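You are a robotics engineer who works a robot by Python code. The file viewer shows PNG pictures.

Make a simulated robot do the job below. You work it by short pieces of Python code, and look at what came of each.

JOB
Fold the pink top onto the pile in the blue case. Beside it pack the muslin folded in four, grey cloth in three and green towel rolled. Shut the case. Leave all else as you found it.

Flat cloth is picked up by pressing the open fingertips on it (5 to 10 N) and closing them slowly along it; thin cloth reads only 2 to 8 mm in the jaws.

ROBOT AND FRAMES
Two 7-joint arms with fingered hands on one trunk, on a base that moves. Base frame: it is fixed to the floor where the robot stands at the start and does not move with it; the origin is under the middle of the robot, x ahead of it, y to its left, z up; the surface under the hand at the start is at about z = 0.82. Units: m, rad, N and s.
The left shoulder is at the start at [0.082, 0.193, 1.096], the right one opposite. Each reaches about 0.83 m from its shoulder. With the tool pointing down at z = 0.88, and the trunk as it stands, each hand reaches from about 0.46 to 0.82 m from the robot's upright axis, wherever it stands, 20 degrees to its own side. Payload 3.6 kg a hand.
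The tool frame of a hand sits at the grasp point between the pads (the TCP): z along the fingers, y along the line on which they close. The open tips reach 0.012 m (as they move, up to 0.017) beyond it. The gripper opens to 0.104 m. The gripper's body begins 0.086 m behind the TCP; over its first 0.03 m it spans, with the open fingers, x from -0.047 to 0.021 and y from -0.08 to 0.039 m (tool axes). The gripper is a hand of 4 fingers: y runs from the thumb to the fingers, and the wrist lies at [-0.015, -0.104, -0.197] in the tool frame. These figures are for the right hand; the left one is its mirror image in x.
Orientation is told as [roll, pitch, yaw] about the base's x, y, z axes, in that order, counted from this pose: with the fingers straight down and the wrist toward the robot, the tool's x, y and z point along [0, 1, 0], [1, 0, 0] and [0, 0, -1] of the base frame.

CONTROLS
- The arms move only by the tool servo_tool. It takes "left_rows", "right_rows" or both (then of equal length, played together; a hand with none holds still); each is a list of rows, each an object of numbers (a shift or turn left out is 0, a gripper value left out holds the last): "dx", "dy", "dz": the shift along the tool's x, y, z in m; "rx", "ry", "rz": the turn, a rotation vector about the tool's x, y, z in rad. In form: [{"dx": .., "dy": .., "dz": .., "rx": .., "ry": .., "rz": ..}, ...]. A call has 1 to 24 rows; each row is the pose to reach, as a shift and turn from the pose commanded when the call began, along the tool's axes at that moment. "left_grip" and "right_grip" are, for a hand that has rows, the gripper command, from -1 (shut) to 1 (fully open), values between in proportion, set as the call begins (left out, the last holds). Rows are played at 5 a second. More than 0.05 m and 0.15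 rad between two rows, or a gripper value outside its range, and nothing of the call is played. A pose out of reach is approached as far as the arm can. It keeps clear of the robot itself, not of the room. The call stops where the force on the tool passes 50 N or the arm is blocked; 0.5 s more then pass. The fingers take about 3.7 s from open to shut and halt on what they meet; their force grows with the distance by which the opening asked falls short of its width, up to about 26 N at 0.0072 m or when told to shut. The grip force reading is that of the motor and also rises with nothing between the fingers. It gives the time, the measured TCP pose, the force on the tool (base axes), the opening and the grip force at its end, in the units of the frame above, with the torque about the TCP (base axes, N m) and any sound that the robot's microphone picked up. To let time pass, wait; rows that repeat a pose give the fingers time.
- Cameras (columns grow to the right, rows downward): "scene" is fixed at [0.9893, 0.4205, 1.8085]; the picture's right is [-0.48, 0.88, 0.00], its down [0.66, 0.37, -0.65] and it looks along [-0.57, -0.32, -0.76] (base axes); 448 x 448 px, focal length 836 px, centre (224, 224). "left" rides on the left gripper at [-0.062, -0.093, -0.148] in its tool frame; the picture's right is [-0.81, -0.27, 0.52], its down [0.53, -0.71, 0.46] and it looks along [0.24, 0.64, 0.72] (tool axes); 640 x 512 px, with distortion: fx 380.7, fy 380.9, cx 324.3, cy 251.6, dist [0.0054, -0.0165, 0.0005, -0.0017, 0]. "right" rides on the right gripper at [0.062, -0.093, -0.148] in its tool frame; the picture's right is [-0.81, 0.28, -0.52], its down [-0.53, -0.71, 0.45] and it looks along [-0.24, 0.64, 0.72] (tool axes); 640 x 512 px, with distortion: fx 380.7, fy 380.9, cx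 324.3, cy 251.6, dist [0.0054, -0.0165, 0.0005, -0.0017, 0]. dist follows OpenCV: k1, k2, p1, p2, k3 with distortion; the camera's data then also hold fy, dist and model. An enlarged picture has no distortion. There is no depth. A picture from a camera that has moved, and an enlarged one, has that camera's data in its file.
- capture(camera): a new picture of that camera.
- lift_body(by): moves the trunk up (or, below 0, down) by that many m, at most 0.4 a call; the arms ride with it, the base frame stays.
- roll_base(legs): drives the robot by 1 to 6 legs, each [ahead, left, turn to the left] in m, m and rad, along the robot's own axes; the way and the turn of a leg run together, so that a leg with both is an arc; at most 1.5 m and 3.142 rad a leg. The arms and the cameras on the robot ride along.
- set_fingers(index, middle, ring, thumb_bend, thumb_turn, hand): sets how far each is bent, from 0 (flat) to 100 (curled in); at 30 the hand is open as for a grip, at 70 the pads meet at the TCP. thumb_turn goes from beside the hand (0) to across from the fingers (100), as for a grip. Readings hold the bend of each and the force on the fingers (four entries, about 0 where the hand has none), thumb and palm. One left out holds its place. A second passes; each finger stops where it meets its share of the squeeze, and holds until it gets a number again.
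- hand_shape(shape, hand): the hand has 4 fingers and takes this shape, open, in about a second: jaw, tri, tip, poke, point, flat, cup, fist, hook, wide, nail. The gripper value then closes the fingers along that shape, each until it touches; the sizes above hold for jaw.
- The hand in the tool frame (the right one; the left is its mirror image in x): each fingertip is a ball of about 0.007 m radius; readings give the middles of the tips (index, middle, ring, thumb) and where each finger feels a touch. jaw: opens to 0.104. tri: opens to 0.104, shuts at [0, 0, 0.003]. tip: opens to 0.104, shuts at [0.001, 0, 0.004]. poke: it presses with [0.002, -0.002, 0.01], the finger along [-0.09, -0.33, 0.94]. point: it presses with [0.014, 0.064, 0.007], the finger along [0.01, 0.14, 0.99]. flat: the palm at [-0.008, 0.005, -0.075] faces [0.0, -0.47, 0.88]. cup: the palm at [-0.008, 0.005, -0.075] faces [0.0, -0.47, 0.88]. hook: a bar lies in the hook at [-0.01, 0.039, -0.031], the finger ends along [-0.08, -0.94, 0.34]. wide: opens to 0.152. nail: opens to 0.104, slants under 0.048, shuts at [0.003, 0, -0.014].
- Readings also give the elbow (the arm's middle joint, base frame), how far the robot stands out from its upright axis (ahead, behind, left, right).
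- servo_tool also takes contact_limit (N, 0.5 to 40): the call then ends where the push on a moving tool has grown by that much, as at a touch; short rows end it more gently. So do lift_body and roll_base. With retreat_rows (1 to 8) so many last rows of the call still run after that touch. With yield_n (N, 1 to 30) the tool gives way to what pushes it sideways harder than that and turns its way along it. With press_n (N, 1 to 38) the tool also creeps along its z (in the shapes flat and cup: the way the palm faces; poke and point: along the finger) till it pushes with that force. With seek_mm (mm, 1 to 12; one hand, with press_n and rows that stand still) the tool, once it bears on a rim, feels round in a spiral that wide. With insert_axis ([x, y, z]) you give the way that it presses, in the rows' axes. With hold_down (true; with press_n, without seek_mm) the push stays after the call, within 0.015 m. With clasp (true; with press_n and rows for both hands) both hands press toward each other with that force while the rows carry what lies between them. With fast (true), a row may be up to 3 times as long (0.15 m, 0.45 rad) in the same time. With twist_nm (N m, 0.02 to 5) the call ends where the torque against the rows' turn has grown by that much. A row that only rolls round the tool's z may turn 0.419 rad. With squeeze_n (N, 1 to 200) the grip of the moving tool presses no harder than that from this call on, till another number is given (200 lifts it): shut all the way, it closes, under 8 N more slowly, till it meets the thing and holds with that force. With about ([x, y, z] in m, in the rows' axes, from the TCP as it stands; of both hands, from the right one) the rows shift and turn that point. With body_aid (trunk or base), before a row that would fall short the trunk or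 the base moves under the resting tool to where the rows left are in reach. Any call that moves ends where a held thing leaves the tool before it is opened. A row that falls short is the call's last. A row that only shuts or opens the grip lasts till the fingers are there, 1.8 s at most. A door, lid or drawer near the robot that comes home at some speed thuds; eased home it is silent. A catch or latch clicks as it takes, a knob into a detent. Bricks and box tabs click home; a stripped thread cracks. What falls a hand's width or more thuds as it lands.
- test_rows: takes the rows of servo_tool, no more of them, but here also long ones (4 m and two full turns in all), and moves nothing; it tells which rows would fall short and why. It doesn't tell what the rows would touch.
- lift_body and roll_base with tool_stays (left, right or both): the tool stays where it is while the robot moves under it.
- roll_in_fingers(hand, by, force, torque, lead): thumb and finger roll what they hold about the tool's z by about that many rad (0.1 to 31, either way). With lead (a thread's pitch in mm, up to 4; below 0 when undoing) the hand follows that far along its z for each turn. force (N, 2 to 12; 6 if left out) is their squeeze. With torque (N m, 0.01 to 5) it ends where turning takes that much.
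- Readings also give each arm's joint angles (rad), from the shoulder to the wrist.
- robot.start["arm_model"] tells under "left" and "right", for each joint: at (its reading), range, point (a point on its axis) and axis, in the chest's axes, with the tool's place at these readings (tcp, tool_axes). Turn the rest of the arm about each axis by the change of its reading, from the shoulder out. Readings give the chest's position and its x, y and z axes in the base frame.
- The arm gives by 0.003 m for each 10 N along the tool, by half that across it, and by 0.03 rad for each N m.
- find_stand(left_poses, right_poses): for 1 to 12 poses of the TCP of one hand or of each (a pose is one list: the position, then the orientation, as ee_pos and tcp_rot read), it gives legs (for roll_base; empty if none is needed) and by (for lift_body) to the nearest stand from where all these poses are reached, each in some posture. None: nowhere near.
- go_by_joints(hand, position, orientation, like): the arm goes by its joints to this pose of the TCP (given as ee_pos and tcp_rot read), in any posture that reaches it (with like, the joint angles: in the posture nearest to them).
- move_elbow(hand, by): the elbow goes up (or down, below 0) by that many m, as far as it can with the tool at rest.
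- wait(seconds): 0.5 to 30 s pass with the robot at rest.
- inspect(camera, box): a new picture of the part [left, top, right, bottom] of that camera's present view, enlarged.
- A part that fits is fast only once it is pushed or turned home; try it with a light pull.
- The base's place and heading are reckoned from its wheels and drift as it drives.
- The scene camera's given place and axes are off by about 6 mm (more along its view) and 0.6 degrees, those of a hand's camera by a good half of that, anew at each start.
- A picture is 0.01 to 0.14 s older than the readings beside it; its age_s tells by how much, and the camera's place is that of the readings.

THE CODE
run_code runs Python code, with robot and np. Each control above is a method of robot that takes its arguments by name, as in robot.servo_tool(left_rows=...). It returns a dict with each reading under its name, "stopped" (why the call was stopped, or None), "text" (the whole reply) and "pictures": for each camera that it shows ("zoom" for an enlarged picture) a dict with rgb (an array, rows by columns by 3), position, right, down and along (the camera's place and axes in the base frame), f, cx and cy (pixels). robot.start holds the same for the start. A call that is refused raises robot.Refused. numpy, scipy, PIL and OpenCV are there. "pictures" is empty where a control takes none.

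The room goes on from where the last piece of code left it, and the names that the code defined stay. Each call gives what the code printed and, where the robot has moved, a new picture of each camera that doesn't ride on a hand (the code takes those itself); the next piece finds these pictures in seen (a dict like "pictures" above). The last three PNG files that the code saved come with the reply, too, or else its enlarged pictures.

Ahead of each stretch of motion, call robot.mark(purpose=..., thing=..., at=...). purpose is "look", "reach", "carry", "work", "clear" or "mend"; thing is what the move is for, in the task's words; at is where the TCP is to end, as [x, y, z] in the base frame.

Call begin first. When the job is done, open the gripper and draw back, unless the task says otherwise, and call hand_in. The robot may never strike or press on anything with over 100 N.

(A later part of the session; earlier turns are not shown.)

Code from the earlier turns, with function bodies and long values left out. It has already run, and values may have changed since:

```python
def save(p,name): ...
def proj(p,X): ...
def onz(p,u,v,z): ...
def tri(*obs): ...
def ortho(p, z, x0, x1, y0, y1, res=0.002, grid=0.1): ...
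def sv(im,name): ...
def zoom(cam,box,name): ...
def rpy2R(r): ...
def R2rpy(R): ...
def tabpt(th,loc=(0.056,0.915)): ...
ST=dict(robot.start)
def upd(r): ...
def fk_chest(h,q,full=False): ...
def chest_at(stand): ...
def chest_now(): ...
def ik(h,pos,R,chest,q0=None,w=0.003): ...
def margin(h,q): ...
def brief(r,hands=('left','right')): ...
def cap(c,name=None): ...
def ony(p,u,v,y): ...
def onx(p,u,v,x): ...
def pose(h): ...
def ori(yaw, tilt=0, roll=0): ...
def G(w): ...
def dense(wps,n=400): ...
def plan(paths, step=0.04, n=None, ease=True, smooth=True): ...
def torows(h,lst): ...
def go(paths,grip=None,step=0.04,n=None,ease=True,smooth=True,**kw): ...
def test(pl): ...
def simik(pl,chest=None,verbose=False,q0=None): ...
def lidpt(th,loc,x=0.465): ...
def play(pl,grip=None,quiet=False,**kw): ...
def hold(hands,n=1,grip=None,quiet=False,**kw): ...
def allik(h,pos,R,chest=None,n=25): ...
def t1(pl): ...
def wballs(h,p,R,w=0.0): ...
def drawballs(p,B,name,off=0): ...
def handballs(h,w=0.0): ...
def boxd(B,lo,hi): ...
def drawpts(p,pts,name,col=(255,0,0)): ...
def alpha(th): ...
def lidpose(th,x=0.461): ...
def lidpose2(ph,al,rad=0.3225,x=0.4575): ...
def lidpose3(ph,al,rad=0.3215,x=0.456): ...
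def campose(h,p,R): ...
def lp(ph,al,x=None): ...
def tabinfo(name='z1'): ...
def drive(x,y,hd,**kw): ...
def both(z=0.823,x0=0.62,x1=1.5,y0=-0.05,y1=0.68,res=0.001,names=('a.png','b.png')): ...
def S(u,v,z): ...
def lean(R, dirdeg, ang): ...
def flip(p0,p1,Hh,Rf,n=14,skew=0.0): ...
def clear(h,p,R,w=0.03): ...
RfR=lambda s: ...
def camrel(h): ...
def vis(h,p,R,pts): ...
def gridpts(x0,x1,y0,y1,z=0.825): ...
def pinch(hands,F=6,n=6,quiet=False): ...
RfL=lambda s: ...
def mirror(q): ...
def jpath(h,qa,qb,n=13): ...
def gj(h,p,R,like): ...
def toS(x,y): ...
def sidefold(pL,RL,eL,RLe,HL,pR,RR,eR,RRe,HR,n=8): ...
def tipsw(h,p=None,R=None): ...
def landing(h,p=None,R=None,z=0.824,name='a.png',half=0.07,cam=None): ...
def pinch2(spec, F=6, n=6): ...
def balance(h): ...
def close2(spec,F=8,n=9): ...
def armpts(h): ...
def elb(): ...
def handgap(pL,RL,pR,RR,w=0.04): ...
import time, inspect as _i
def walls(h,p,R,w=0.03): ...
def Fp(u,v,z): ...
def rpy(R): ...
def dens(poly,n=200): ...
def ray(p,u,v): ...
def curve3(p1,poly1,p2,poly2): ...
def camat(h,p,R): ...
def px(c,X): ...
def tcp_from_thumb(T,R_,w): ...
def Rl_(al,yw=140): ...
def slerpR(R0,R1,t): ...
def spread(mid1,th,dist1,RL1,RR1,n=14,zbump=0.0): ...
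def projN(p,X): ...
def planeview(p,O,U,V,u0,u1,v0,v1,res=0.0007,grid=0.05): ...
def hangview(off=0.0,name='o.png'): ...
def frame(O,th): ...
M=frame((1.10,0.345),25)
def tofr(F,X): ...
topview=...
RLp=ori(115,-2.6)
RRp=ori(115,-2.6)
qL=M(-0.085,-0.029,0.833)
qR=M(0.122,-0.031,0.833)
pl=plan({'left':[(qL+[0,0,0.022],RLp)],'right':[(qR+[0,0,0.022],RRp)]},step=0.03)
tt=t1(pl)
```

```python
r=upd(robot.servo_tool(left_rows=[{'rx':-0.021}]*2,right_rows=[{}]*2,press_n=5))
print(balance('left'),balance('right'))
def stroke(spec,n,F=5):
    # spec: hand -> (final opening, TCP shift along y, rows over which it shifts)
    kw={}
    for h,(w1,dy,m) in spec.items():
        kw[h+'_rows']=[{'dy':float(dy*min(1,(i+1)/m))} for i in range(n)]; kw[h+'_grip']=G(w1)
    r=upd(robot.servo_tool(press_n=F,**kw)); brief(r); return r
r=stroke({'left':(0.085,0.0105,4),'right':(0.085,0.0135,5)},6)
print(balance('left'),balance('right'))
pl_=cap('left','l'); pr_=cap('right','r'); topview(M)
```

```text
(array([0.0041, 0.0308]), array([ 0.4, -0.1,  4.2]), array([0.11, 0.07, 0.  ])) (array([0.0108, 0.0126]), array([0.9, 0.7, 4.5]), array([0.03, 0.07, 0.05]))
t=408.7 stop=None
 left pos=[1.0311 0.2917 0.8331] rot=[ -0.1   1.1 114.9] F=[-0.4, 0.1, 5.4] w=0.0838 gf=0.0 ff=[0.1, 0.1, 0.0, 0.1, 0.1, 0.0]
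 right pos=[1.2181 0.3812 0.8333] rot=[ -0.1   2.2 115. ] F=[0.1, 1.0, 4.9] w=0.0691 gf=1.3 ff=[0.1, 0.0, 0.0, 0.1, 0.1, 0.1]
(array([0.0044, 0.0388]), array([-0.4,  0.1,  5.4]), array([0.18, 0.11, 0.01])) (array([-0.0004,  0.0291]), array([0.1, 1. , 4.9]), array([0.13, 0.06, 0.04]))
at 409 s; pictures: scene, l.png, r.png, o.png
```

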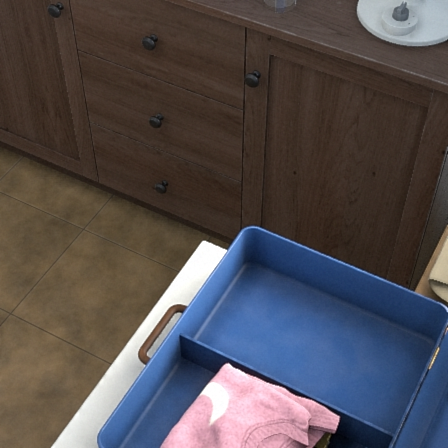

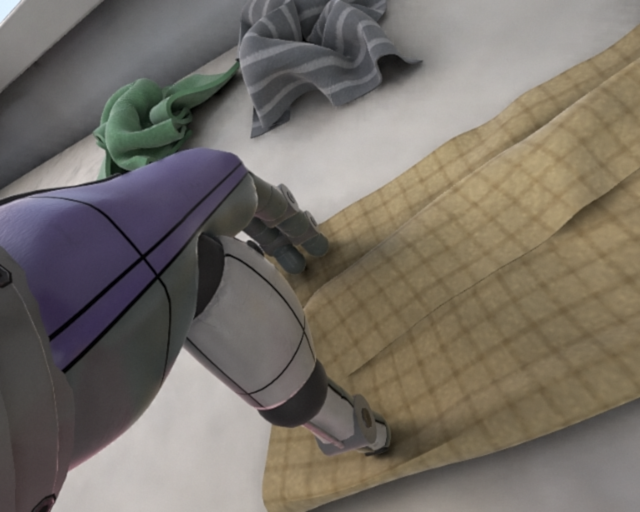

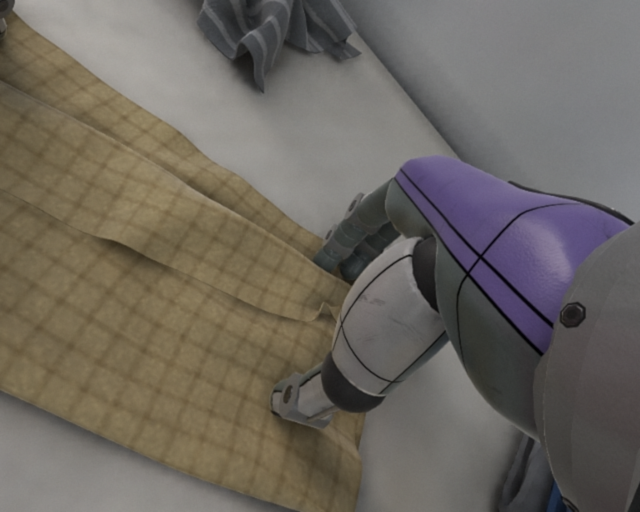

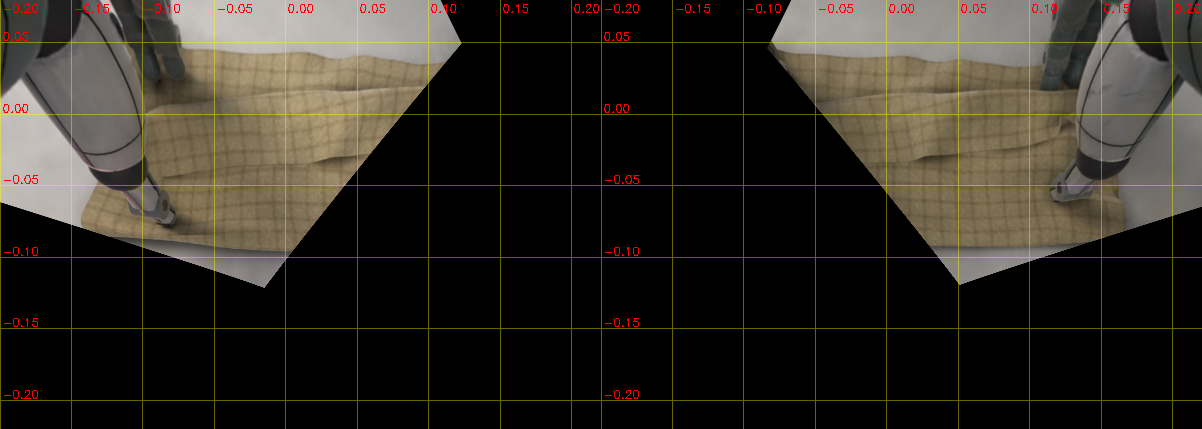

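```python
for h in ['left','right']:
    print(h,ST[h+'_fingertips'],ST[h+'_bend']); print([tofr(M,X).tolist() for X in tipsw(h)], np.round(tipsw(h)[:,2],4))
print(r['text'][-700:])
```

```text
left [[-0.006, 0.0507, 0.0025], [0.0108, 0.0501, 0.0043], [0.0282, 0.0482, 0.0011], [0.0001, -0.0498, 0.0034]] [36.0, 37.0, 38.0, 38.0, 98.0]
[[-0.079, 0.031, 0.83], [-0.096, 0.031, 0.828], [-0.113, 0.029, 0.831], [-0.085, -0.069, 0.831]] [0.8296 0.8278 0.831  0.8306]
right [[0.0058, 0.0394, 0.0043], [-0.011, 0.0472, 0.0028], [-0.0284, 0.0409, -0.0002], [-0.0002, -0.0384, 0.0029]] [45.0, 39.0, 44.0, 45.0, 99.0]
[[0.117, 0.022, 0.827], [0.133, 0.03, 0.829], [0.151, 0.024, 0.832], [0.123, -0.056, 0.832]] [0.8275 0.8287 0.832  0.8319]
5.0, 99.0]
right_finger forces: [0.1, 0.0, 0.0, 0.1, 0.1, 0.1]
right_fingertips: [[0.0058, 0.0394, 0.0043], [-0.011, 0.0472, 0.0028], [-0.0284, 0.0409, -0.0002], [-0.0002, -0.0384, 0.0029]]
right_joint angles: [1.963, 0.571, -1.239, 1.333, 1.162, -1.141, 0.3]
right_elbow: [1.438, 0.066, 0.996]
left joints allow a turn about the tool's z of: [2.967, -1.745]
right joints allow a turn about the tool's z of: [1.396, -0.873]
trunk travel left (down, up): [-0.277, 0.259]
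robot x, y, heading: [1.0991, -0.2967, 1.568]
stands out: [0.76, 0.29, 0.37, 0.41]
chest position: [1.0995, -0.2237, 1.0607]
chest axes: [[0.001, 0.8157, -0.5785], [-1.0, 0.0011, -0.0001], [0.0006, 0.5785, 0.8157]]
stops so far: 1
at 409 s; pictures: none, as the robot has not moved
```

```python
r=upd(robot.servo_tool(left_rows=[{'rx':-0.018}]*3,right_rows=[{'rx':-0.036}]*3,press_n=4)); brief(r)
for h in ['left','right']:
    print(h,balance(h),np.round(tipsw(h)[:,2],4),ST[h+'_bend'])
```

```text
t=410.2 stop=None
 left pos=[1.0312 0.2916 0.833 ] rot=[  0.    0.1 114.9] F=[-0.5, -0.4, 3.7] w=0.0858 gf=0.0 ff=[0.0, 0.0, 0.0, 0.1, 0.0, 0.0]
 right pos=[1.2183 0.3809 0.832 ] rot=[ -0.1   0.4 115. ] F=[0.7, 0.8, 3.6] w=0.0660 gf=1.1 ff=[0.0, 0.0, 0.1, 0.0, 0.1, 0.1]
left (array([-0.0014,  0.0351]), array([-0.5, -0.4,  3.7]), array([0.12, 0.05, 0.  ])) [0.8289 0.8287 0.8318 0.8302] [37.0, 37.0, 38.0, 37.0, 98.0]
right (array([0.0028, 0.0136]), array([0.7, 0.8, 3.6]), array([0.04, 0.03, 0.01])) [0.8283 0.8283 0.8322 0.8294] [46.0, 42.0, 49.0, 45.0, 100.0]
at 410 s; pictures: scene
```

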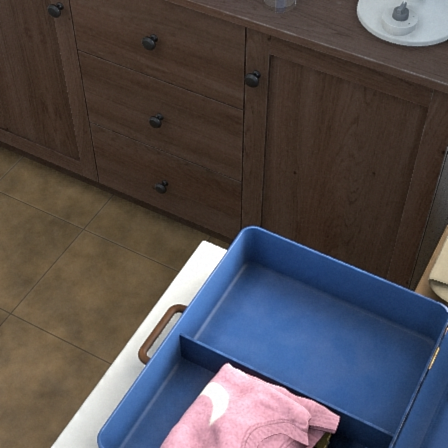

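```python
n=6
r=upd(robot.servo_tool(left_rows=[{'rx':-0.012,'dy':0.006*min(1,(i+1)/3)} for i in range(n)],right_rows=[{'rx':-0.004,'dy':0.014*min(1,(i+1)/5)} for i in range(n)],left_grip=G(0.099),right_grip=G(0.094),press_n=3.5)); brief(r)
for h in ['left','right']:
    print(h,balance(h),np.round(tipsw(h)[:,2],4),ST[h+'_bend'])
pl_=cap('left','l'); pr_=cap('right','r'); topview(M,v0=-0.18,v1=0.12)
```

```text
t=411.9 stop=None
 left pos=[1.0281 0.2969 0.8315] rot=[  0.   -0.7 114.9] F=[0.0, 0.4, 4.5] w=0.1003 gf=8.6 ff=[0.0, 0.1, 0.0, 0.1, 0.0, 0.0]
 right pos=[1.2117 0.3935 0.8328] rot=[ -0.1   0.3 115. ] F=[0.1, 0.2, 5.0] w=0.0953 gf=3.8 ff=[0.0, 0.0, 0.0, 0.1, 0.0, 0.0]
left (array([0.0057, 0.0247]), array([0. , 0.4, 4.5]), array([ 0.09,  0.07, -0.02])) [0.8283 0.8278 0.8309 0.829 ] [32.0, 31.0, 32.0, 31.0, 97.0]
right (array([ 0.0054, -0.0306]), array([0.1, 0.2, 5. ]), array([-0.15, -0.04,  0.02])) [0.8274 0.8287 0.8333 0.8281] [35.0, 36.0, 38.0, 33.0, 99.0]
at 412 s; pictures: scene, l.png, r.png, o.png
```

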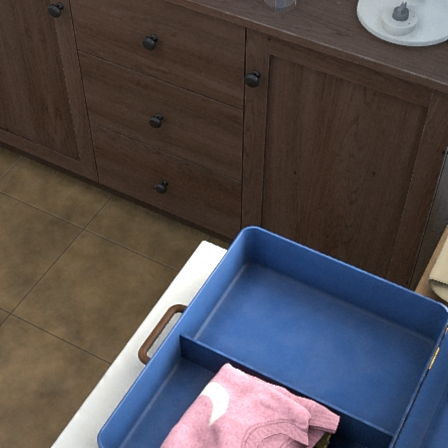

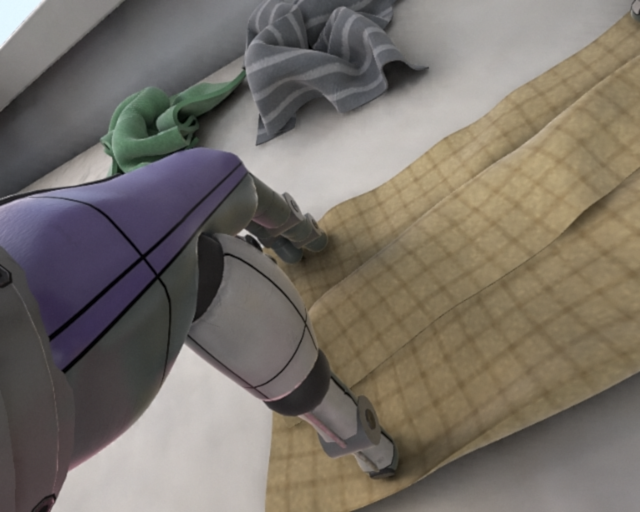

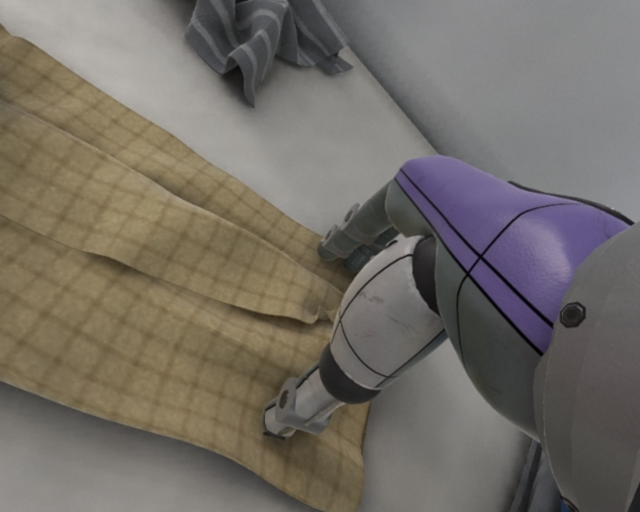

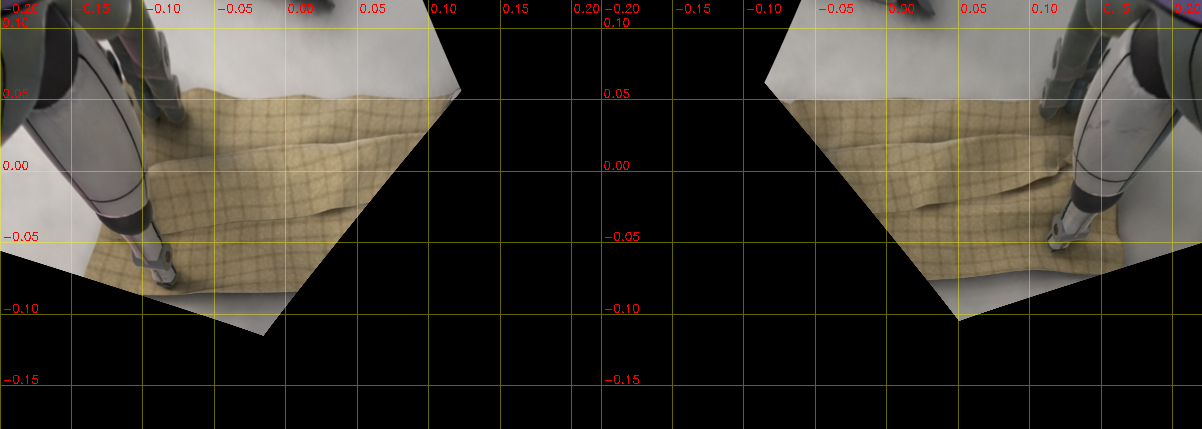

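```python
RLp=ori(117,0.0); RRp=ori(120,-0.8)
qL=M(-0.072,-0.045,0.833); qR=M(0.088,-0.017,0.833)
(a0,Ra),(b0,Rb)=pose('left'),pose('right')
r=go({'left':[(a0+[0,0,0.018],Ra)],'right':[(b0+[0,0,0.018],Rb)]},n=1)
pl=plan({'left':[(qL+[0,0,0.018],RLp)],'right':[(qR+[0,0,0.018],RRp)]},n=13)
tt=t1(pl); print(tt)
if 'every' in tt[0]:
    r=play(pl,grip={'left':G(0.014),'right':G(0.014)})
    a=landing('left',qL,RLp,z=0.825,half=0.07); b=landing('right',qR,RRp,z=0.825,half=0.07)
    sv(np.hstack([a,b]),'a.png'); pl_=cap('left'); pr_=cap('right'); topview(M,v0=-0.18,v1=0.12)
```

```text
extra: {'stopped in row 1 (right hand)': 'the held thing left the tool; the commanded pose is now the measured one'}
t=413.9 stop=stopped in row 1 (right hand): the held thing left the tool; the commanded pose is now the measured one
 left pos=[1.0282 0.2975 0.8476] rot=[  0.   -0.4 115. ] F=[0.0, 0.1, 0.3] w=0.0968 gf=0.0 ff=[0.0, 0.0, 0.0, 0.1, 0.0, 0.1]
 right pos=[1.2126 0.3939 0.848 ] rot=[ -0.1   0.4 115. ] F=[0.2, 0.2, 0.5] w=0.0946 gf=0.0 ff=[0.0, 0.0, 0.0, 0.1, 0.0, 0.0]
['every row is in reach']
t=416.8 stop=None
 left pos=[1.0536 0.2735 0.8513] rot=[  0.    0.1 117. ] F=[-0.2, 0.0, 0.5] w=0.0141 gf=0.0 ff=[0.0, 0.0, 0.0, 0.1, 0.0, 0.0]
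 right pos=[1.1866 0.3662 0.8508] rot=[  0.   1. 120.] F=[0.4, 0.5, 0.8] w=0.0150 gf=0.0 ff=[0.0, 0.0, 0.0, 0.1, 0.1, 0.0]
at 417 s; pictures: scene, zt.png, a.png, o.png
```

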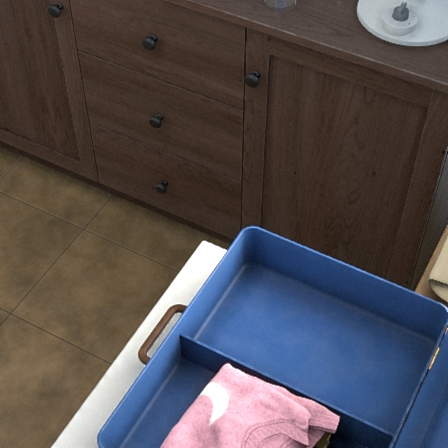

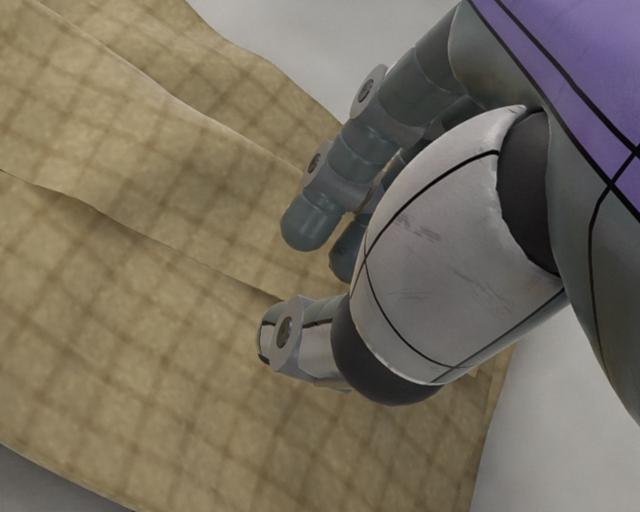

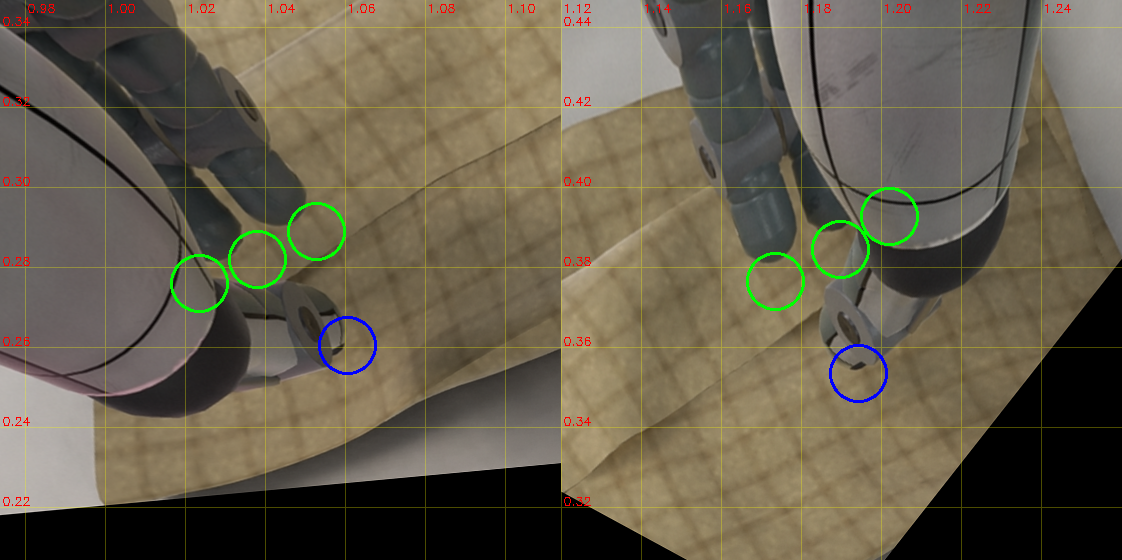

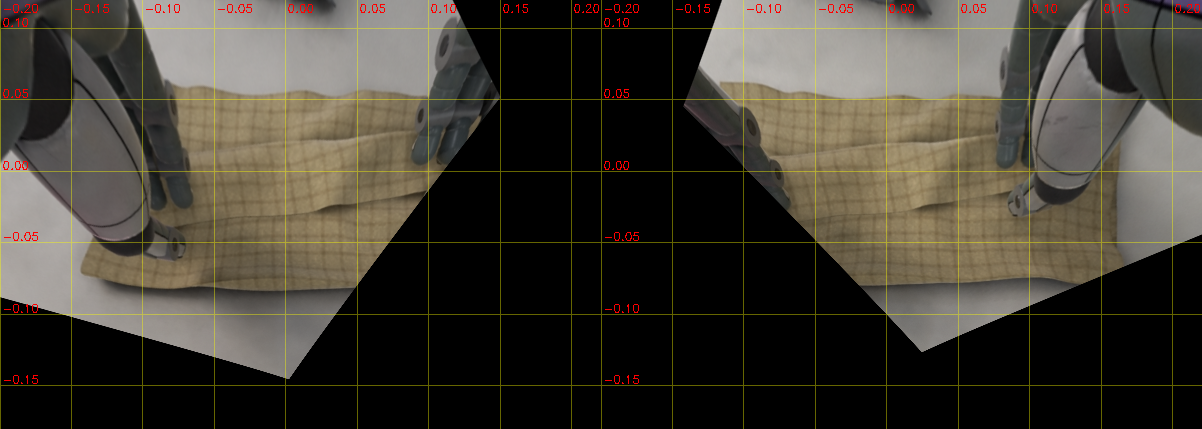

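```python
qL=M(-0.072,-0.038,0.8335); qR=M(0.088,-0.016,0.8335)
r=go({'left':[(qL,RLp)],'right':[(qR,RRp)]},n=2)
r=hold(['left','right'],2,press_n=4)
for h in ['left','right']: print(h,balance(h),np.round(tipsw(h)[:,2],4))
r=stroke({'left':(0.055,0.0205,7),'right':(0.05,0.018,6)},7,F=4)
for h in ['left','right']: print(h,balance(h),np.round(tipsw(h)[:,2],4))
pl_=cap('left','l'); pr_=cap('right','r'); topview(M,v0=-0.18,v1=0.12)
```

```text
t=417.7 stop=None
 left pos=[1.0509 0.2801 0.8337] rot=[ -0.1   0.  117. ] F=[0.7, 0.1, 2.7] w=0.0141 gf=0.1 ff=[0.0, 0.1, 0.0, 0.2, 0.1, 0.0]
 right pos=[1.1867 0.3677 0.8343] rot=[  0.1   0.5 120. ] F=[0.3, 0.3, 0.8] w=0.0150 gf=0.1 ff=[0.0, 0.0, 0.0, 0.0, 0.0, 0.0]
t=418.6 stop=None
 left pos=[1.0508 0.2799 0.8332] rot=[  0.   0. 117.] F=[0.3, -0.1, 1.6] w=0.0163 gf=2.5 ff=[0.0, 0.0, 0.0, 0.1, 0.1, 0.0]
 right pos=[1.1867 0.3679 0.833 ] rot=[  0.    0.4 120. ] F=[0.6, 1.7, 4.4] w=0.0136 gf=0.1 ff=[0.1, 0.1, 0.0, 0.1, 0.1, 0.0]
left (array([-0.0059,  0.0391]), array([ 0.3, -0.1,  1.6]), array([0.06, 0.02, 0.  ])) [0.83   0.8296 0.8327 0.8304]
right (array([ 0.0194, -0.0202]), array([0.6, 1.7, 4.4]), array([-0.12,  0.03,  0.04])) [0.8292 0.8284 0.833  0.8302]
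t=420.5 stop=None
 left pos=[1.0416 0.2977 0.8333] rot=[  0.   -0.2 117. ] F=[0.5, -0.8, 4.2] w=0.0554 gf=0.0 ff=[0.0, 0.0, 0.1, 0.1, 0.1, 0.0]
 right pos=[1.1773 0.3832 0.8327] rot=[  0.    0.2 120. ] F=[1.2, 0.0, 4.6] w=0.0486 gf=0.1 ff=[0.0, 0.0, 0.0, 0.0, 0.0, 0.0]
left (array([0.0029, 0.0362]), array([ 0.5, -0.8,  4.2]), array([0.13, 0.08, 0.01])) [0.8288 0.8285 0.8332 0.8299]
right (array([0.015 , 0.0087]), array([1.2, 0. , 4.6]), array([0.  , 0.08, 0.05])) [0.8289 0.8293 0.8324 0.8294]
at 421 s; pictures: scene, l.png, r.png, o.png
```

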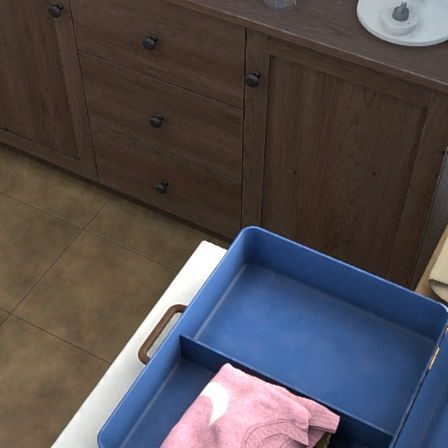

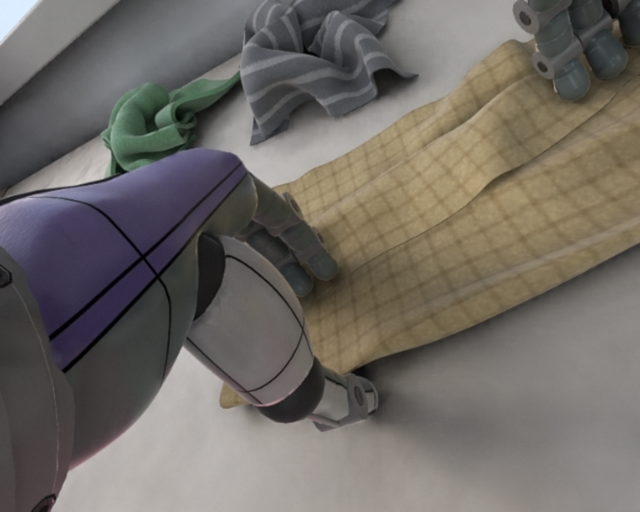

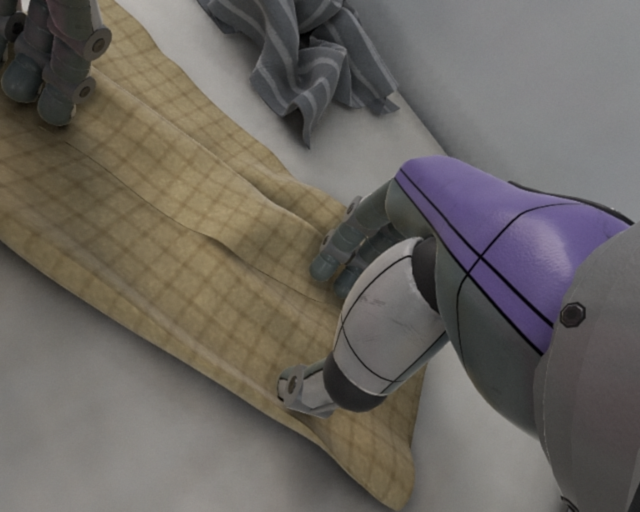

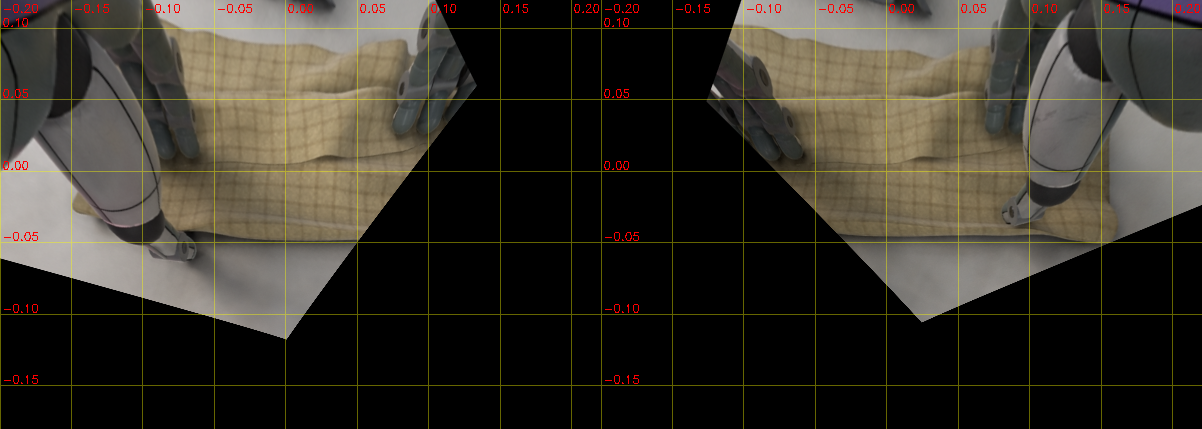

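```python
robot.mark(purpose='mend',thing='muslin',at=M(-0.118,-0.02,0.833).tolist())
RLp=ori(110,-0.3); RRp=ori(118,-1.0)
qL=M(-0.113,-0.022,0.833); qR=M(0.125,-0.034,0.833)
(a0,Ra),(b0,Rb)=pose('left'),pose('right')
pl=plan({'left':[(a0+[0,0,0.018],Ra),(qL+[0,0,0.025],RLp)],'right':[(b0+[0,0,0.018],Rb),(qR+[0,0,0.025],RRp)]},n=5)
tt=t1(pl); print(tt)
if 'every' in tt[0]:
    r=play(pl,grip={'left':G(0.036),'right':G(0.036)})
    a=landing('left',qL,RLp,z=0.825,half=0.07); b=landing('right',qR,RRp,z=0.825,half=0.07)
    sv(np.hstack([a,b]),'a.png'); pl_=cap('left'); pr_=cap('right'); topview(M,v0=-0.15,v1=0.15)
```

```text
['every row is in reach']
t=422.4 stop=None
 left pos=[1.0065 0.2778 0.8561] rot=[ -0.1   0.3 110.1] F=[0.3, 0.5, 0.3] w=0.0348 gf=0.0 ff=[0.1, 0.0, 0.0, 0.0, 0.0, 0.1]
 right pos=[1.2278 0.3671 0.8563] rot=[ -0.1   1.4 118.1] F=[0.5, 0.8, 0.9] w=0.0359 gf=0.0 ff=[0.1, 0.0, 0.0, 0.0, 0.0, 0.0]
at 422 s; pictures: scene, zt.png, a.png, o.png
```

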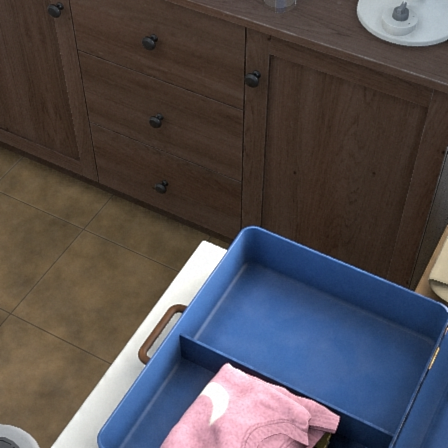

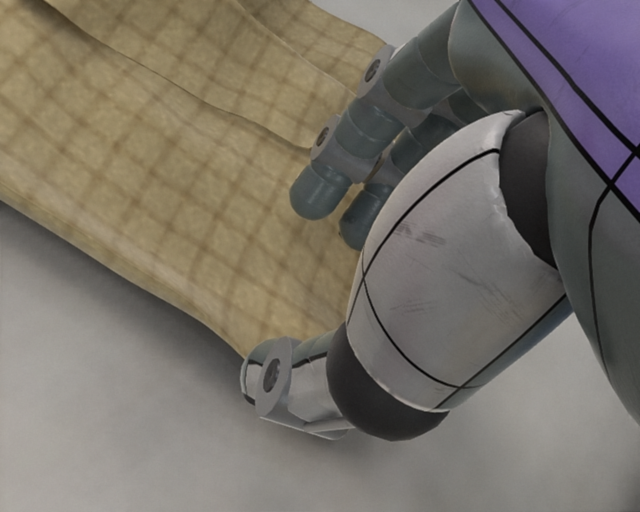

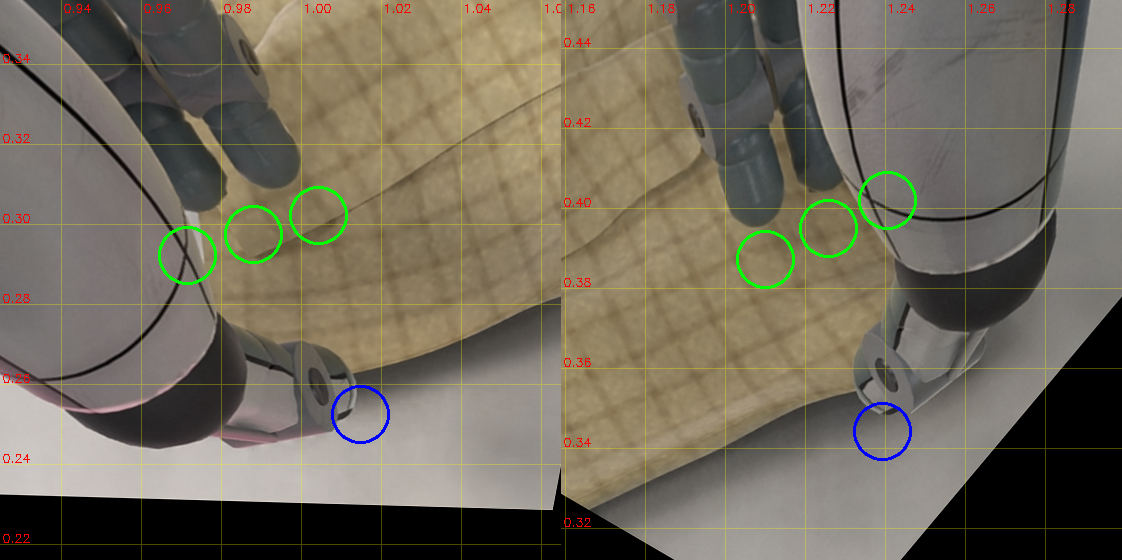

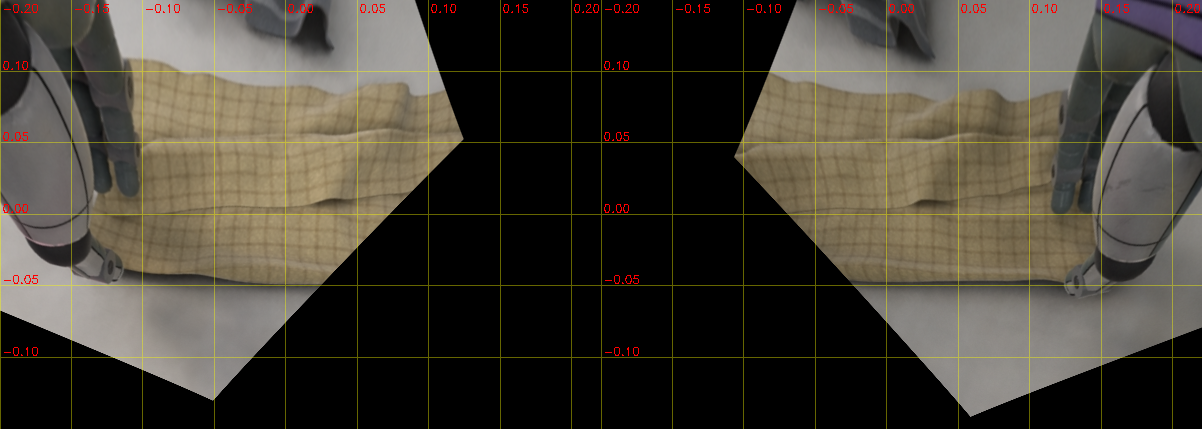

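```python
RLp=ori(110,-0.8); RRp=ori(118,-1.5)
qL=M(-0.108,-0.032,0.833); qR=M(0.125,-0.037,0.833)
r=go({'left':[(qL+[0,0,0.001],RLp)],'right':[(qR+[0,0,0.001],RRp)]},n=2)
r=hold(['left','right'],3,press_n=8)
for h in ['left','right']: print(h,balance(h),np.round(tipsw(h)[:,2],4))
r=close2({'left':0.0,'right':0.0},F=8)
(a0,Ra),(b0,Rb)=pose('left'),pose('right')
r=go({'left':[(a0+[0,0,0.035],Ra)],'right':[(b0+[0,0,0.035],Rb)]},n=2)
pl_=cap('left','l'); pr_=cap('right','r')
```

```text
t=423.2 stop=None
 left pos=[1.0164 0.2708 0.8339] rot=[ -0.1   0.8 110.1] F=[0.0, -0.1, 0.3] w=0.0350 gf=0.0 ff=[0.0, 0.0, 0.0, 0.1, 0.1, 0.1]
 right pos=[1.2288 0.3646 0.8338] rot=[ -0.1   1.4 118.2] F=[0.7, 0.5, 1.0] w=0.0359 gf=0.0 ff=[0.1, 0.0, 0.0, 0.1, 0.0, 0.0]
t=424.3 stop=None
 left pos=[1.0161 0.2713 0.8326] rot=[ -0.1   0.3 109.9] F=[0.3, -0.2, 6.8] w=0.0361 gf=0.0 ff=[0.0, 0.0, 0.0, 0.0, 0.1, 0.0]
 right pos=[1.2284 0.3652 0.8324] rot=[  0.    0.8 118.2] F=[0.2, 0.3, 7.6] w=0.0359 gf=0.1 ff=[0.0, 0.0, 0.0, 0.0, 0.0, 0.0]
left (array([0.0052, 0.016 ]), array([ 0.3, -0.2,  6.8]), array([0.09, 0.07, 0.02])) [0.8283 0.8294 0.8323 0.8304]
right (array([0.016 , 0.0116]), array([0.2, 0.3, 7.6]), array([0.02, 0.15, 0.06])) [0.8279 0.8287 0.8323 0.8293]
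t=428.4 stop=None
 left pos=[1.0158 0.271  0.8329] rot=[ -0.2   0.6 109.9] F=[-0.3, -0.5, 9.0] w=0.0000 gf=26.8 ff=[0.0, 0.1, 0.1, 0.0, 0.8, 0.0]
 right pos=[1.2284 0.364  0.833 ] rot=[ -0.1   1.1 118.2] F=[-0.1, -0.8, 7.5] w=0.0000 gf=26.0 ff=[0.0, 0.1, 0.0, 0.0, 0.0, 0.1]
t=429.4 stop=None
 left pos=[1.016  0.2709 0.8634] rot=[  0.1   0.9 109.9] F=[0.3, -0.1, 0.3] w=0.0000 gf=26.0 ff=[0.0, 0.1, 0.1, 0.0, 0.0, 0.1]
 right pos=[1.2297 0.3647 0.8629] rot=[ -0.1   1.4 118.1] F=[0.5, 0.4, 0.7] w=0.0000 gf=26.3 ff=[0.1, 0.0, 0.1, 0.0, 0.1, 0.1]
  !! left off by 0.005
  !! right off by 0.005
at 429 s; pictures: scene, l.png, r.png
```

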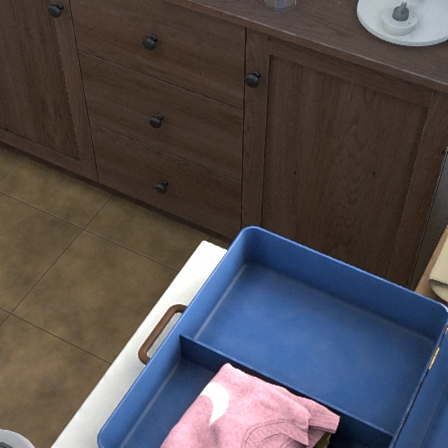

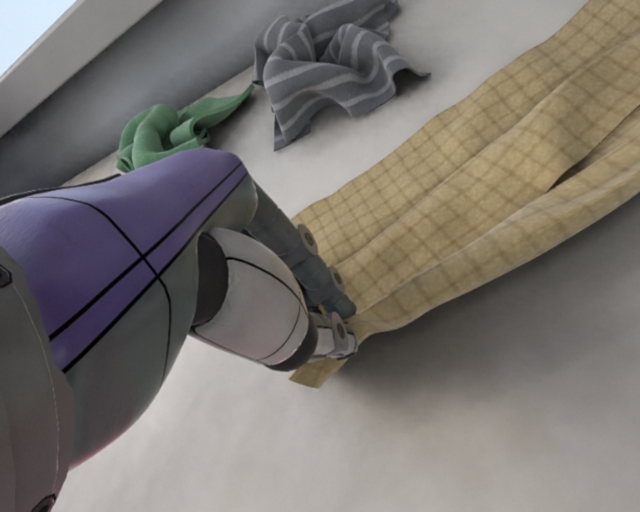

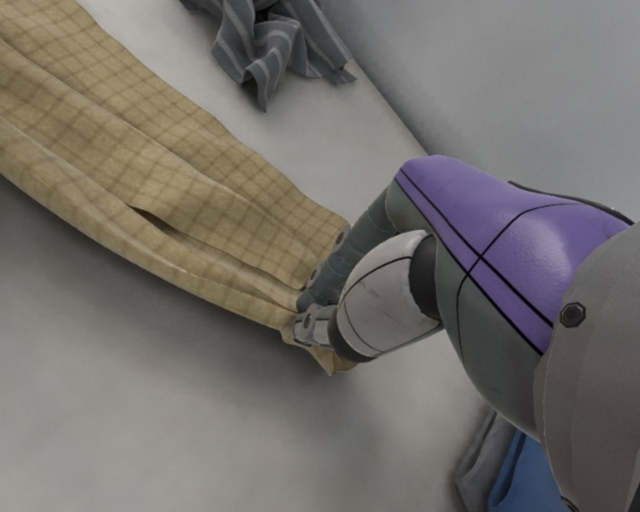

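```python
RLh=ori(105,3); RRh=ori(122,3)
pl=plan({'left':[(M(-0.109,-0.015,0.92),RLh),(M(-0.11,0.0,0.99),RLh)],'right':[(M(0.127,-0.018,0.92),RRh),(M(0.128,0.0,0.99),RRh)]},step=0.03)
tt=t1(pl); print(tt)
if 'every' in tt[0]:
    r=play(pl); elb(); time.sleep(0.6)
pl_=cap('left','l'); pr_=cap('right','r'); hangview(0.003)
```

```text
['every row is in reach']
t=431.1 stop=None
 left pos=[1.0001 0.2983 0.9904] rot=[ -0.2  -2.9 105. ] F=[0.4, 0.3, -0.1] w=0.0000 gf=25.5 ff=[0.0, 0.1, 0.0, 0.1, 0.0, 0.0]
 right pos=[1.2158 0.3991 0.9906] rot=[  0.1  -2.8 121.8] F=[-0.2, 0.2, 0.5] w=0.0000 gf=25.6 ff=[0.0, 0.1, 0.0, 0.0, 0.0, 0.0]
elbows [0.765, 0.07, 1.09] [1.417, 0.08, 1.062]
at 432 s; pictures: scene, l.png, r.png, o.png
```

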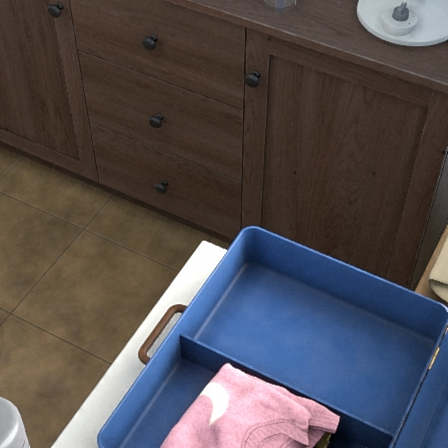

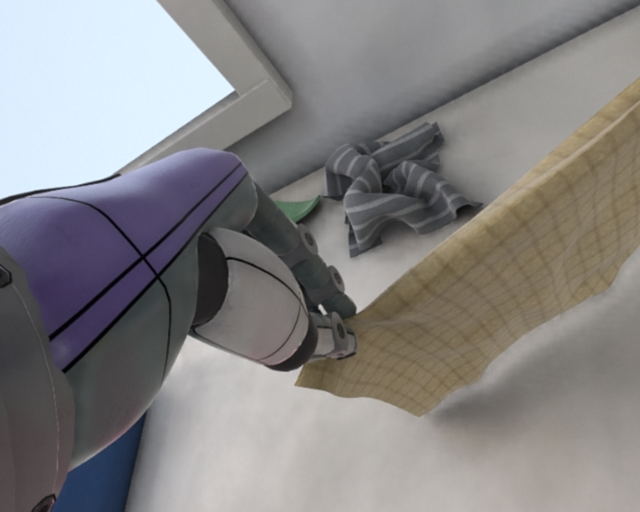

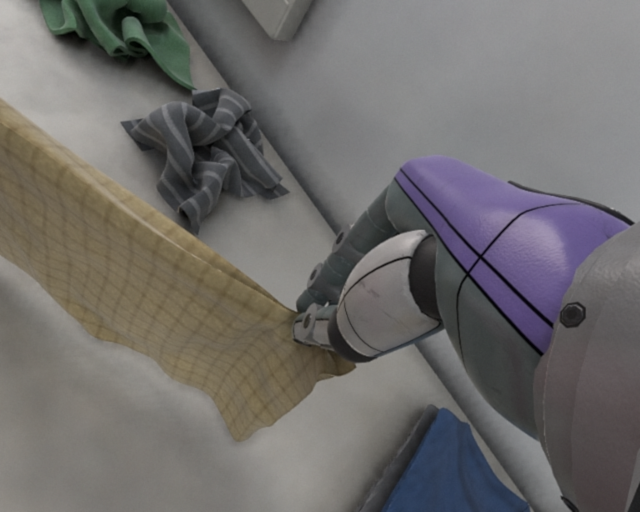

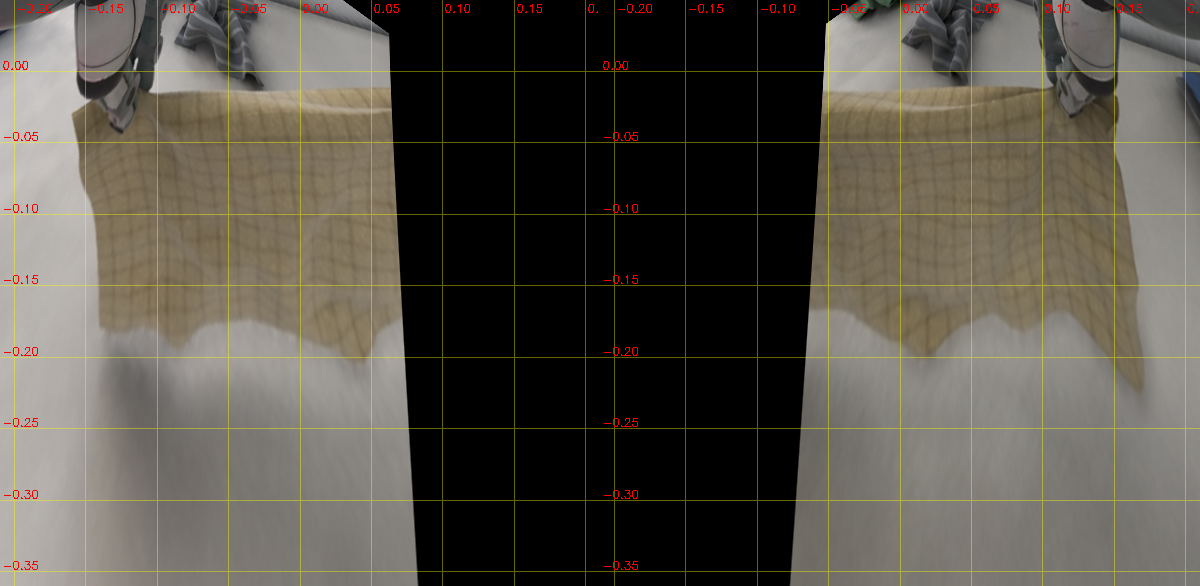

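```python
RLh=ori(105,6); RRh=ori(120,8)
wp=[(0.035,0.988),(0.025,0.958),(-0.025,0.908),(-0.08,0.862),(-0.112,0.842)]
pl=plan({'left':[(M(-0.11,v,z),RLh) for v,z in wp],'right':[(M(0.128,v,z),RRh) for v,z in wp]},step=0.02)
tt=t1(pl); print(tt)
if 'every' in tt[0]:
    robot.mark(purpose='work',thing='muslin',at=M(-0.11,-0.112,0.842).tolist())
    r=play(pl); elb()
pl_=cap('left','l'); pr_=cap('right','r'); topview(M,v0=-0.18,v1=0.12)
```

```text
['every row is in reach']
t=436.6 stop=None
 left pos=[1.0472 0.1965 0.8415] rot=[  0.1  -6.2 105. ] F=[0.3, 0.2, 0.1] w=0.0000 gf=26.2 ff=[0.0, 0.1, 0.1, 0.1, 0.0, 0.0]
 right pos=[1.2626 0.2976 0.8413] rot=[  0.2  -8.2 120.1] F=[0.1, 0.1, 0.9] w=0.0000 gf=25.8 ff=[0.1, 0.0, 0.0, 0.1, 0.0, 0.0]
elbows [0.776, 0.077, 1.018] [1.533, -0.021, 0.975]
at 437 s; pictures: scene, l.png, r.png, o.png
```

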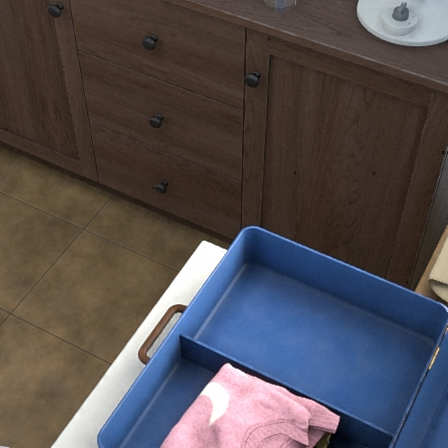

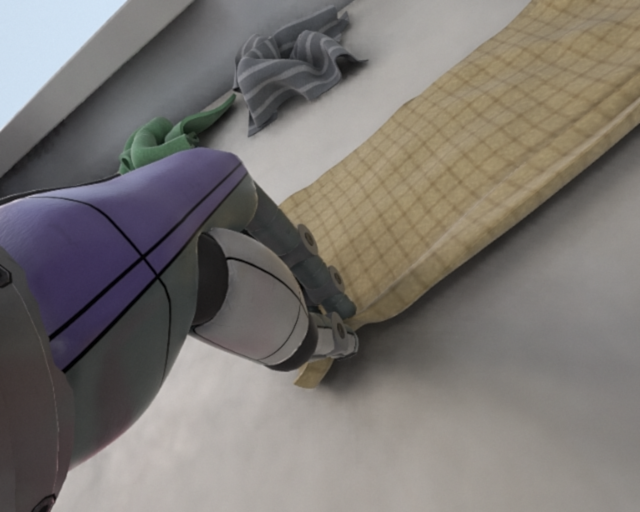

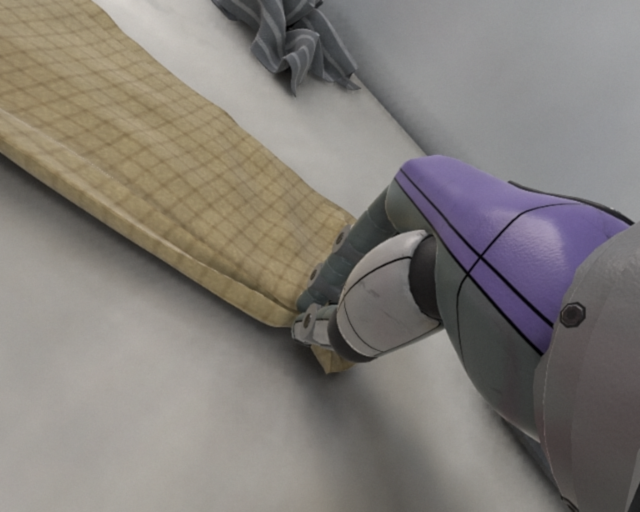

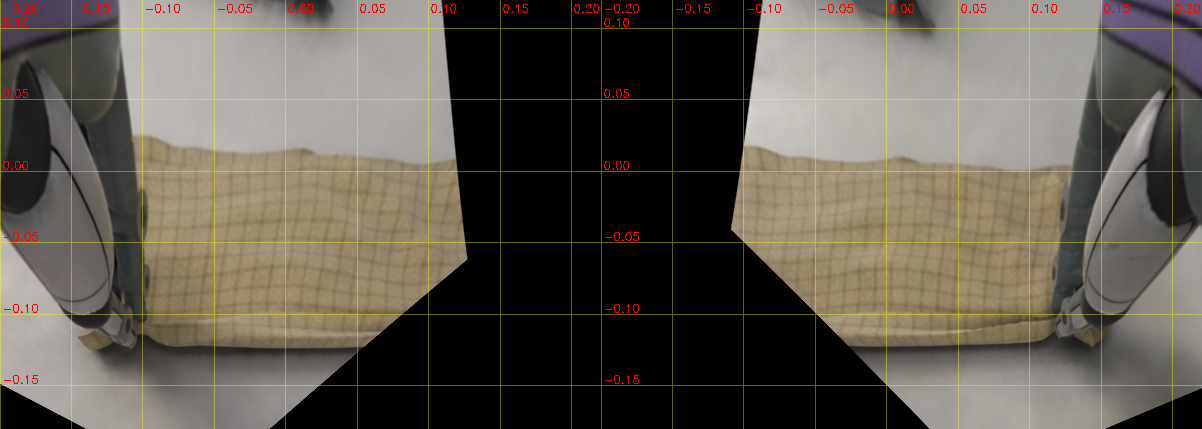

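```python
robot.mark(purpose='clear',thing='muslin',at=M(-0.11,-0.125,0.88).tolist())
r=go({'left':[(M(-0.11,-0.116,0.836),RLh),(M(-0.11,-0.127,0.837),RLh)],'right':[(M(0.128,-0.116,0.836),RRh),(M(0.128,-0.127,0.837),RRh)]},grip={'left':G(0.036),'right':G(0.036)},n=6)
cL=M(0.01,-0.012,0.833); cR=M(0.01,-0.10,0.833)
for yl,yr in [(10,45),(15,55),(5,45),(10,60)]:
    RL2=ori(yl,-0.5); RR2=ori(yr,-1.2)
    pl=plan({'left':[(M(-0.10,-0.10,0.90),ori(80,0)),(cL+[0,0,0.05],RL2),(cL,RL2)],'right':[(M(0.12,-0.13,0.90),ori(105,0)),(cR+[0,0,0.05],RR2),(cR,RR2)]},step=0.04)
    print(yl,yr,handgap(cL,RL2,cR,RR2,0.04),t1(pl)); simik(pl)
```

```text
t=438.1 stop=None
 left pos=[1.054  0.184  0.8365] rot=[  0.1  -5.9 105. ] F=[0.2, 0.0, 0.3] w=0.0359 gf=0.1 ff=[0.1, 0.1, 0.0, 0.0, 0.0, 0.0]
 right pos=[1.2706 0.2849 0.8367] rot=[ -0.1  -7.9 120. ] F=[0.3, 0.8, 0.8] w=0.0356 gf=0.1 ff=[0.0, 0.0, 0.0, 0.0, 0.1, 0.0]
10 45 -0.017 ['every row is in reach']
left max err 0.000 at 12/16 q end [ 2.04  0.29 -1.32  1.02  1.76 -1.19 -0.75] elbow [0.85 0.1  1.01]
right max err 0.000 at 11/16 q end [ 2.12  0.34 -1.53  1.73  0.96 -1.93  2.07] elbow [1.37 0.1  1.03]
15 55 -0.007 ['every row is in reach']
left max err 0.000 at 12/16 q end [ 2.04  0.32 -1.34  1.09  1.71 -1.13 -0.62] elbow [0.84 0.1  1.01]
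right max err 0.000 at 12/16 q end [ 2.02  0.38 -1.42  1.8   0.84 -1.92  1.86] elbow [1.38 0.09 1.  ]
5 45 -0.008 ['every row is in reach']
left max err 0.000 at 14/17 q end [ 2.04  0.25 -1.3   0.95  1.79 -1.24 -0.88] elbow [0.86 0.1  1.01]
right max err 0.000 at 12/17 q end [ 2.12  0.34 -1.54  1.73  0.97 -1.93  2.07] elbow [1.37 0.1  1.03]
10 60 0.012 ['every row is in reach']
left max err 0.000 at 12/16 q end [ 2.04  0.29 -1.32  1.02  1.76 -1.19 -0.75] elbow [0.85 0.1  1.01]
right max err 0.000 at 13/16 q end [ 1.95  0.4  -1.34  1.83  0.77 -1.92  1.74] elbow [1.39 0.08 0.99]
at 438 s; pictures: scene
```

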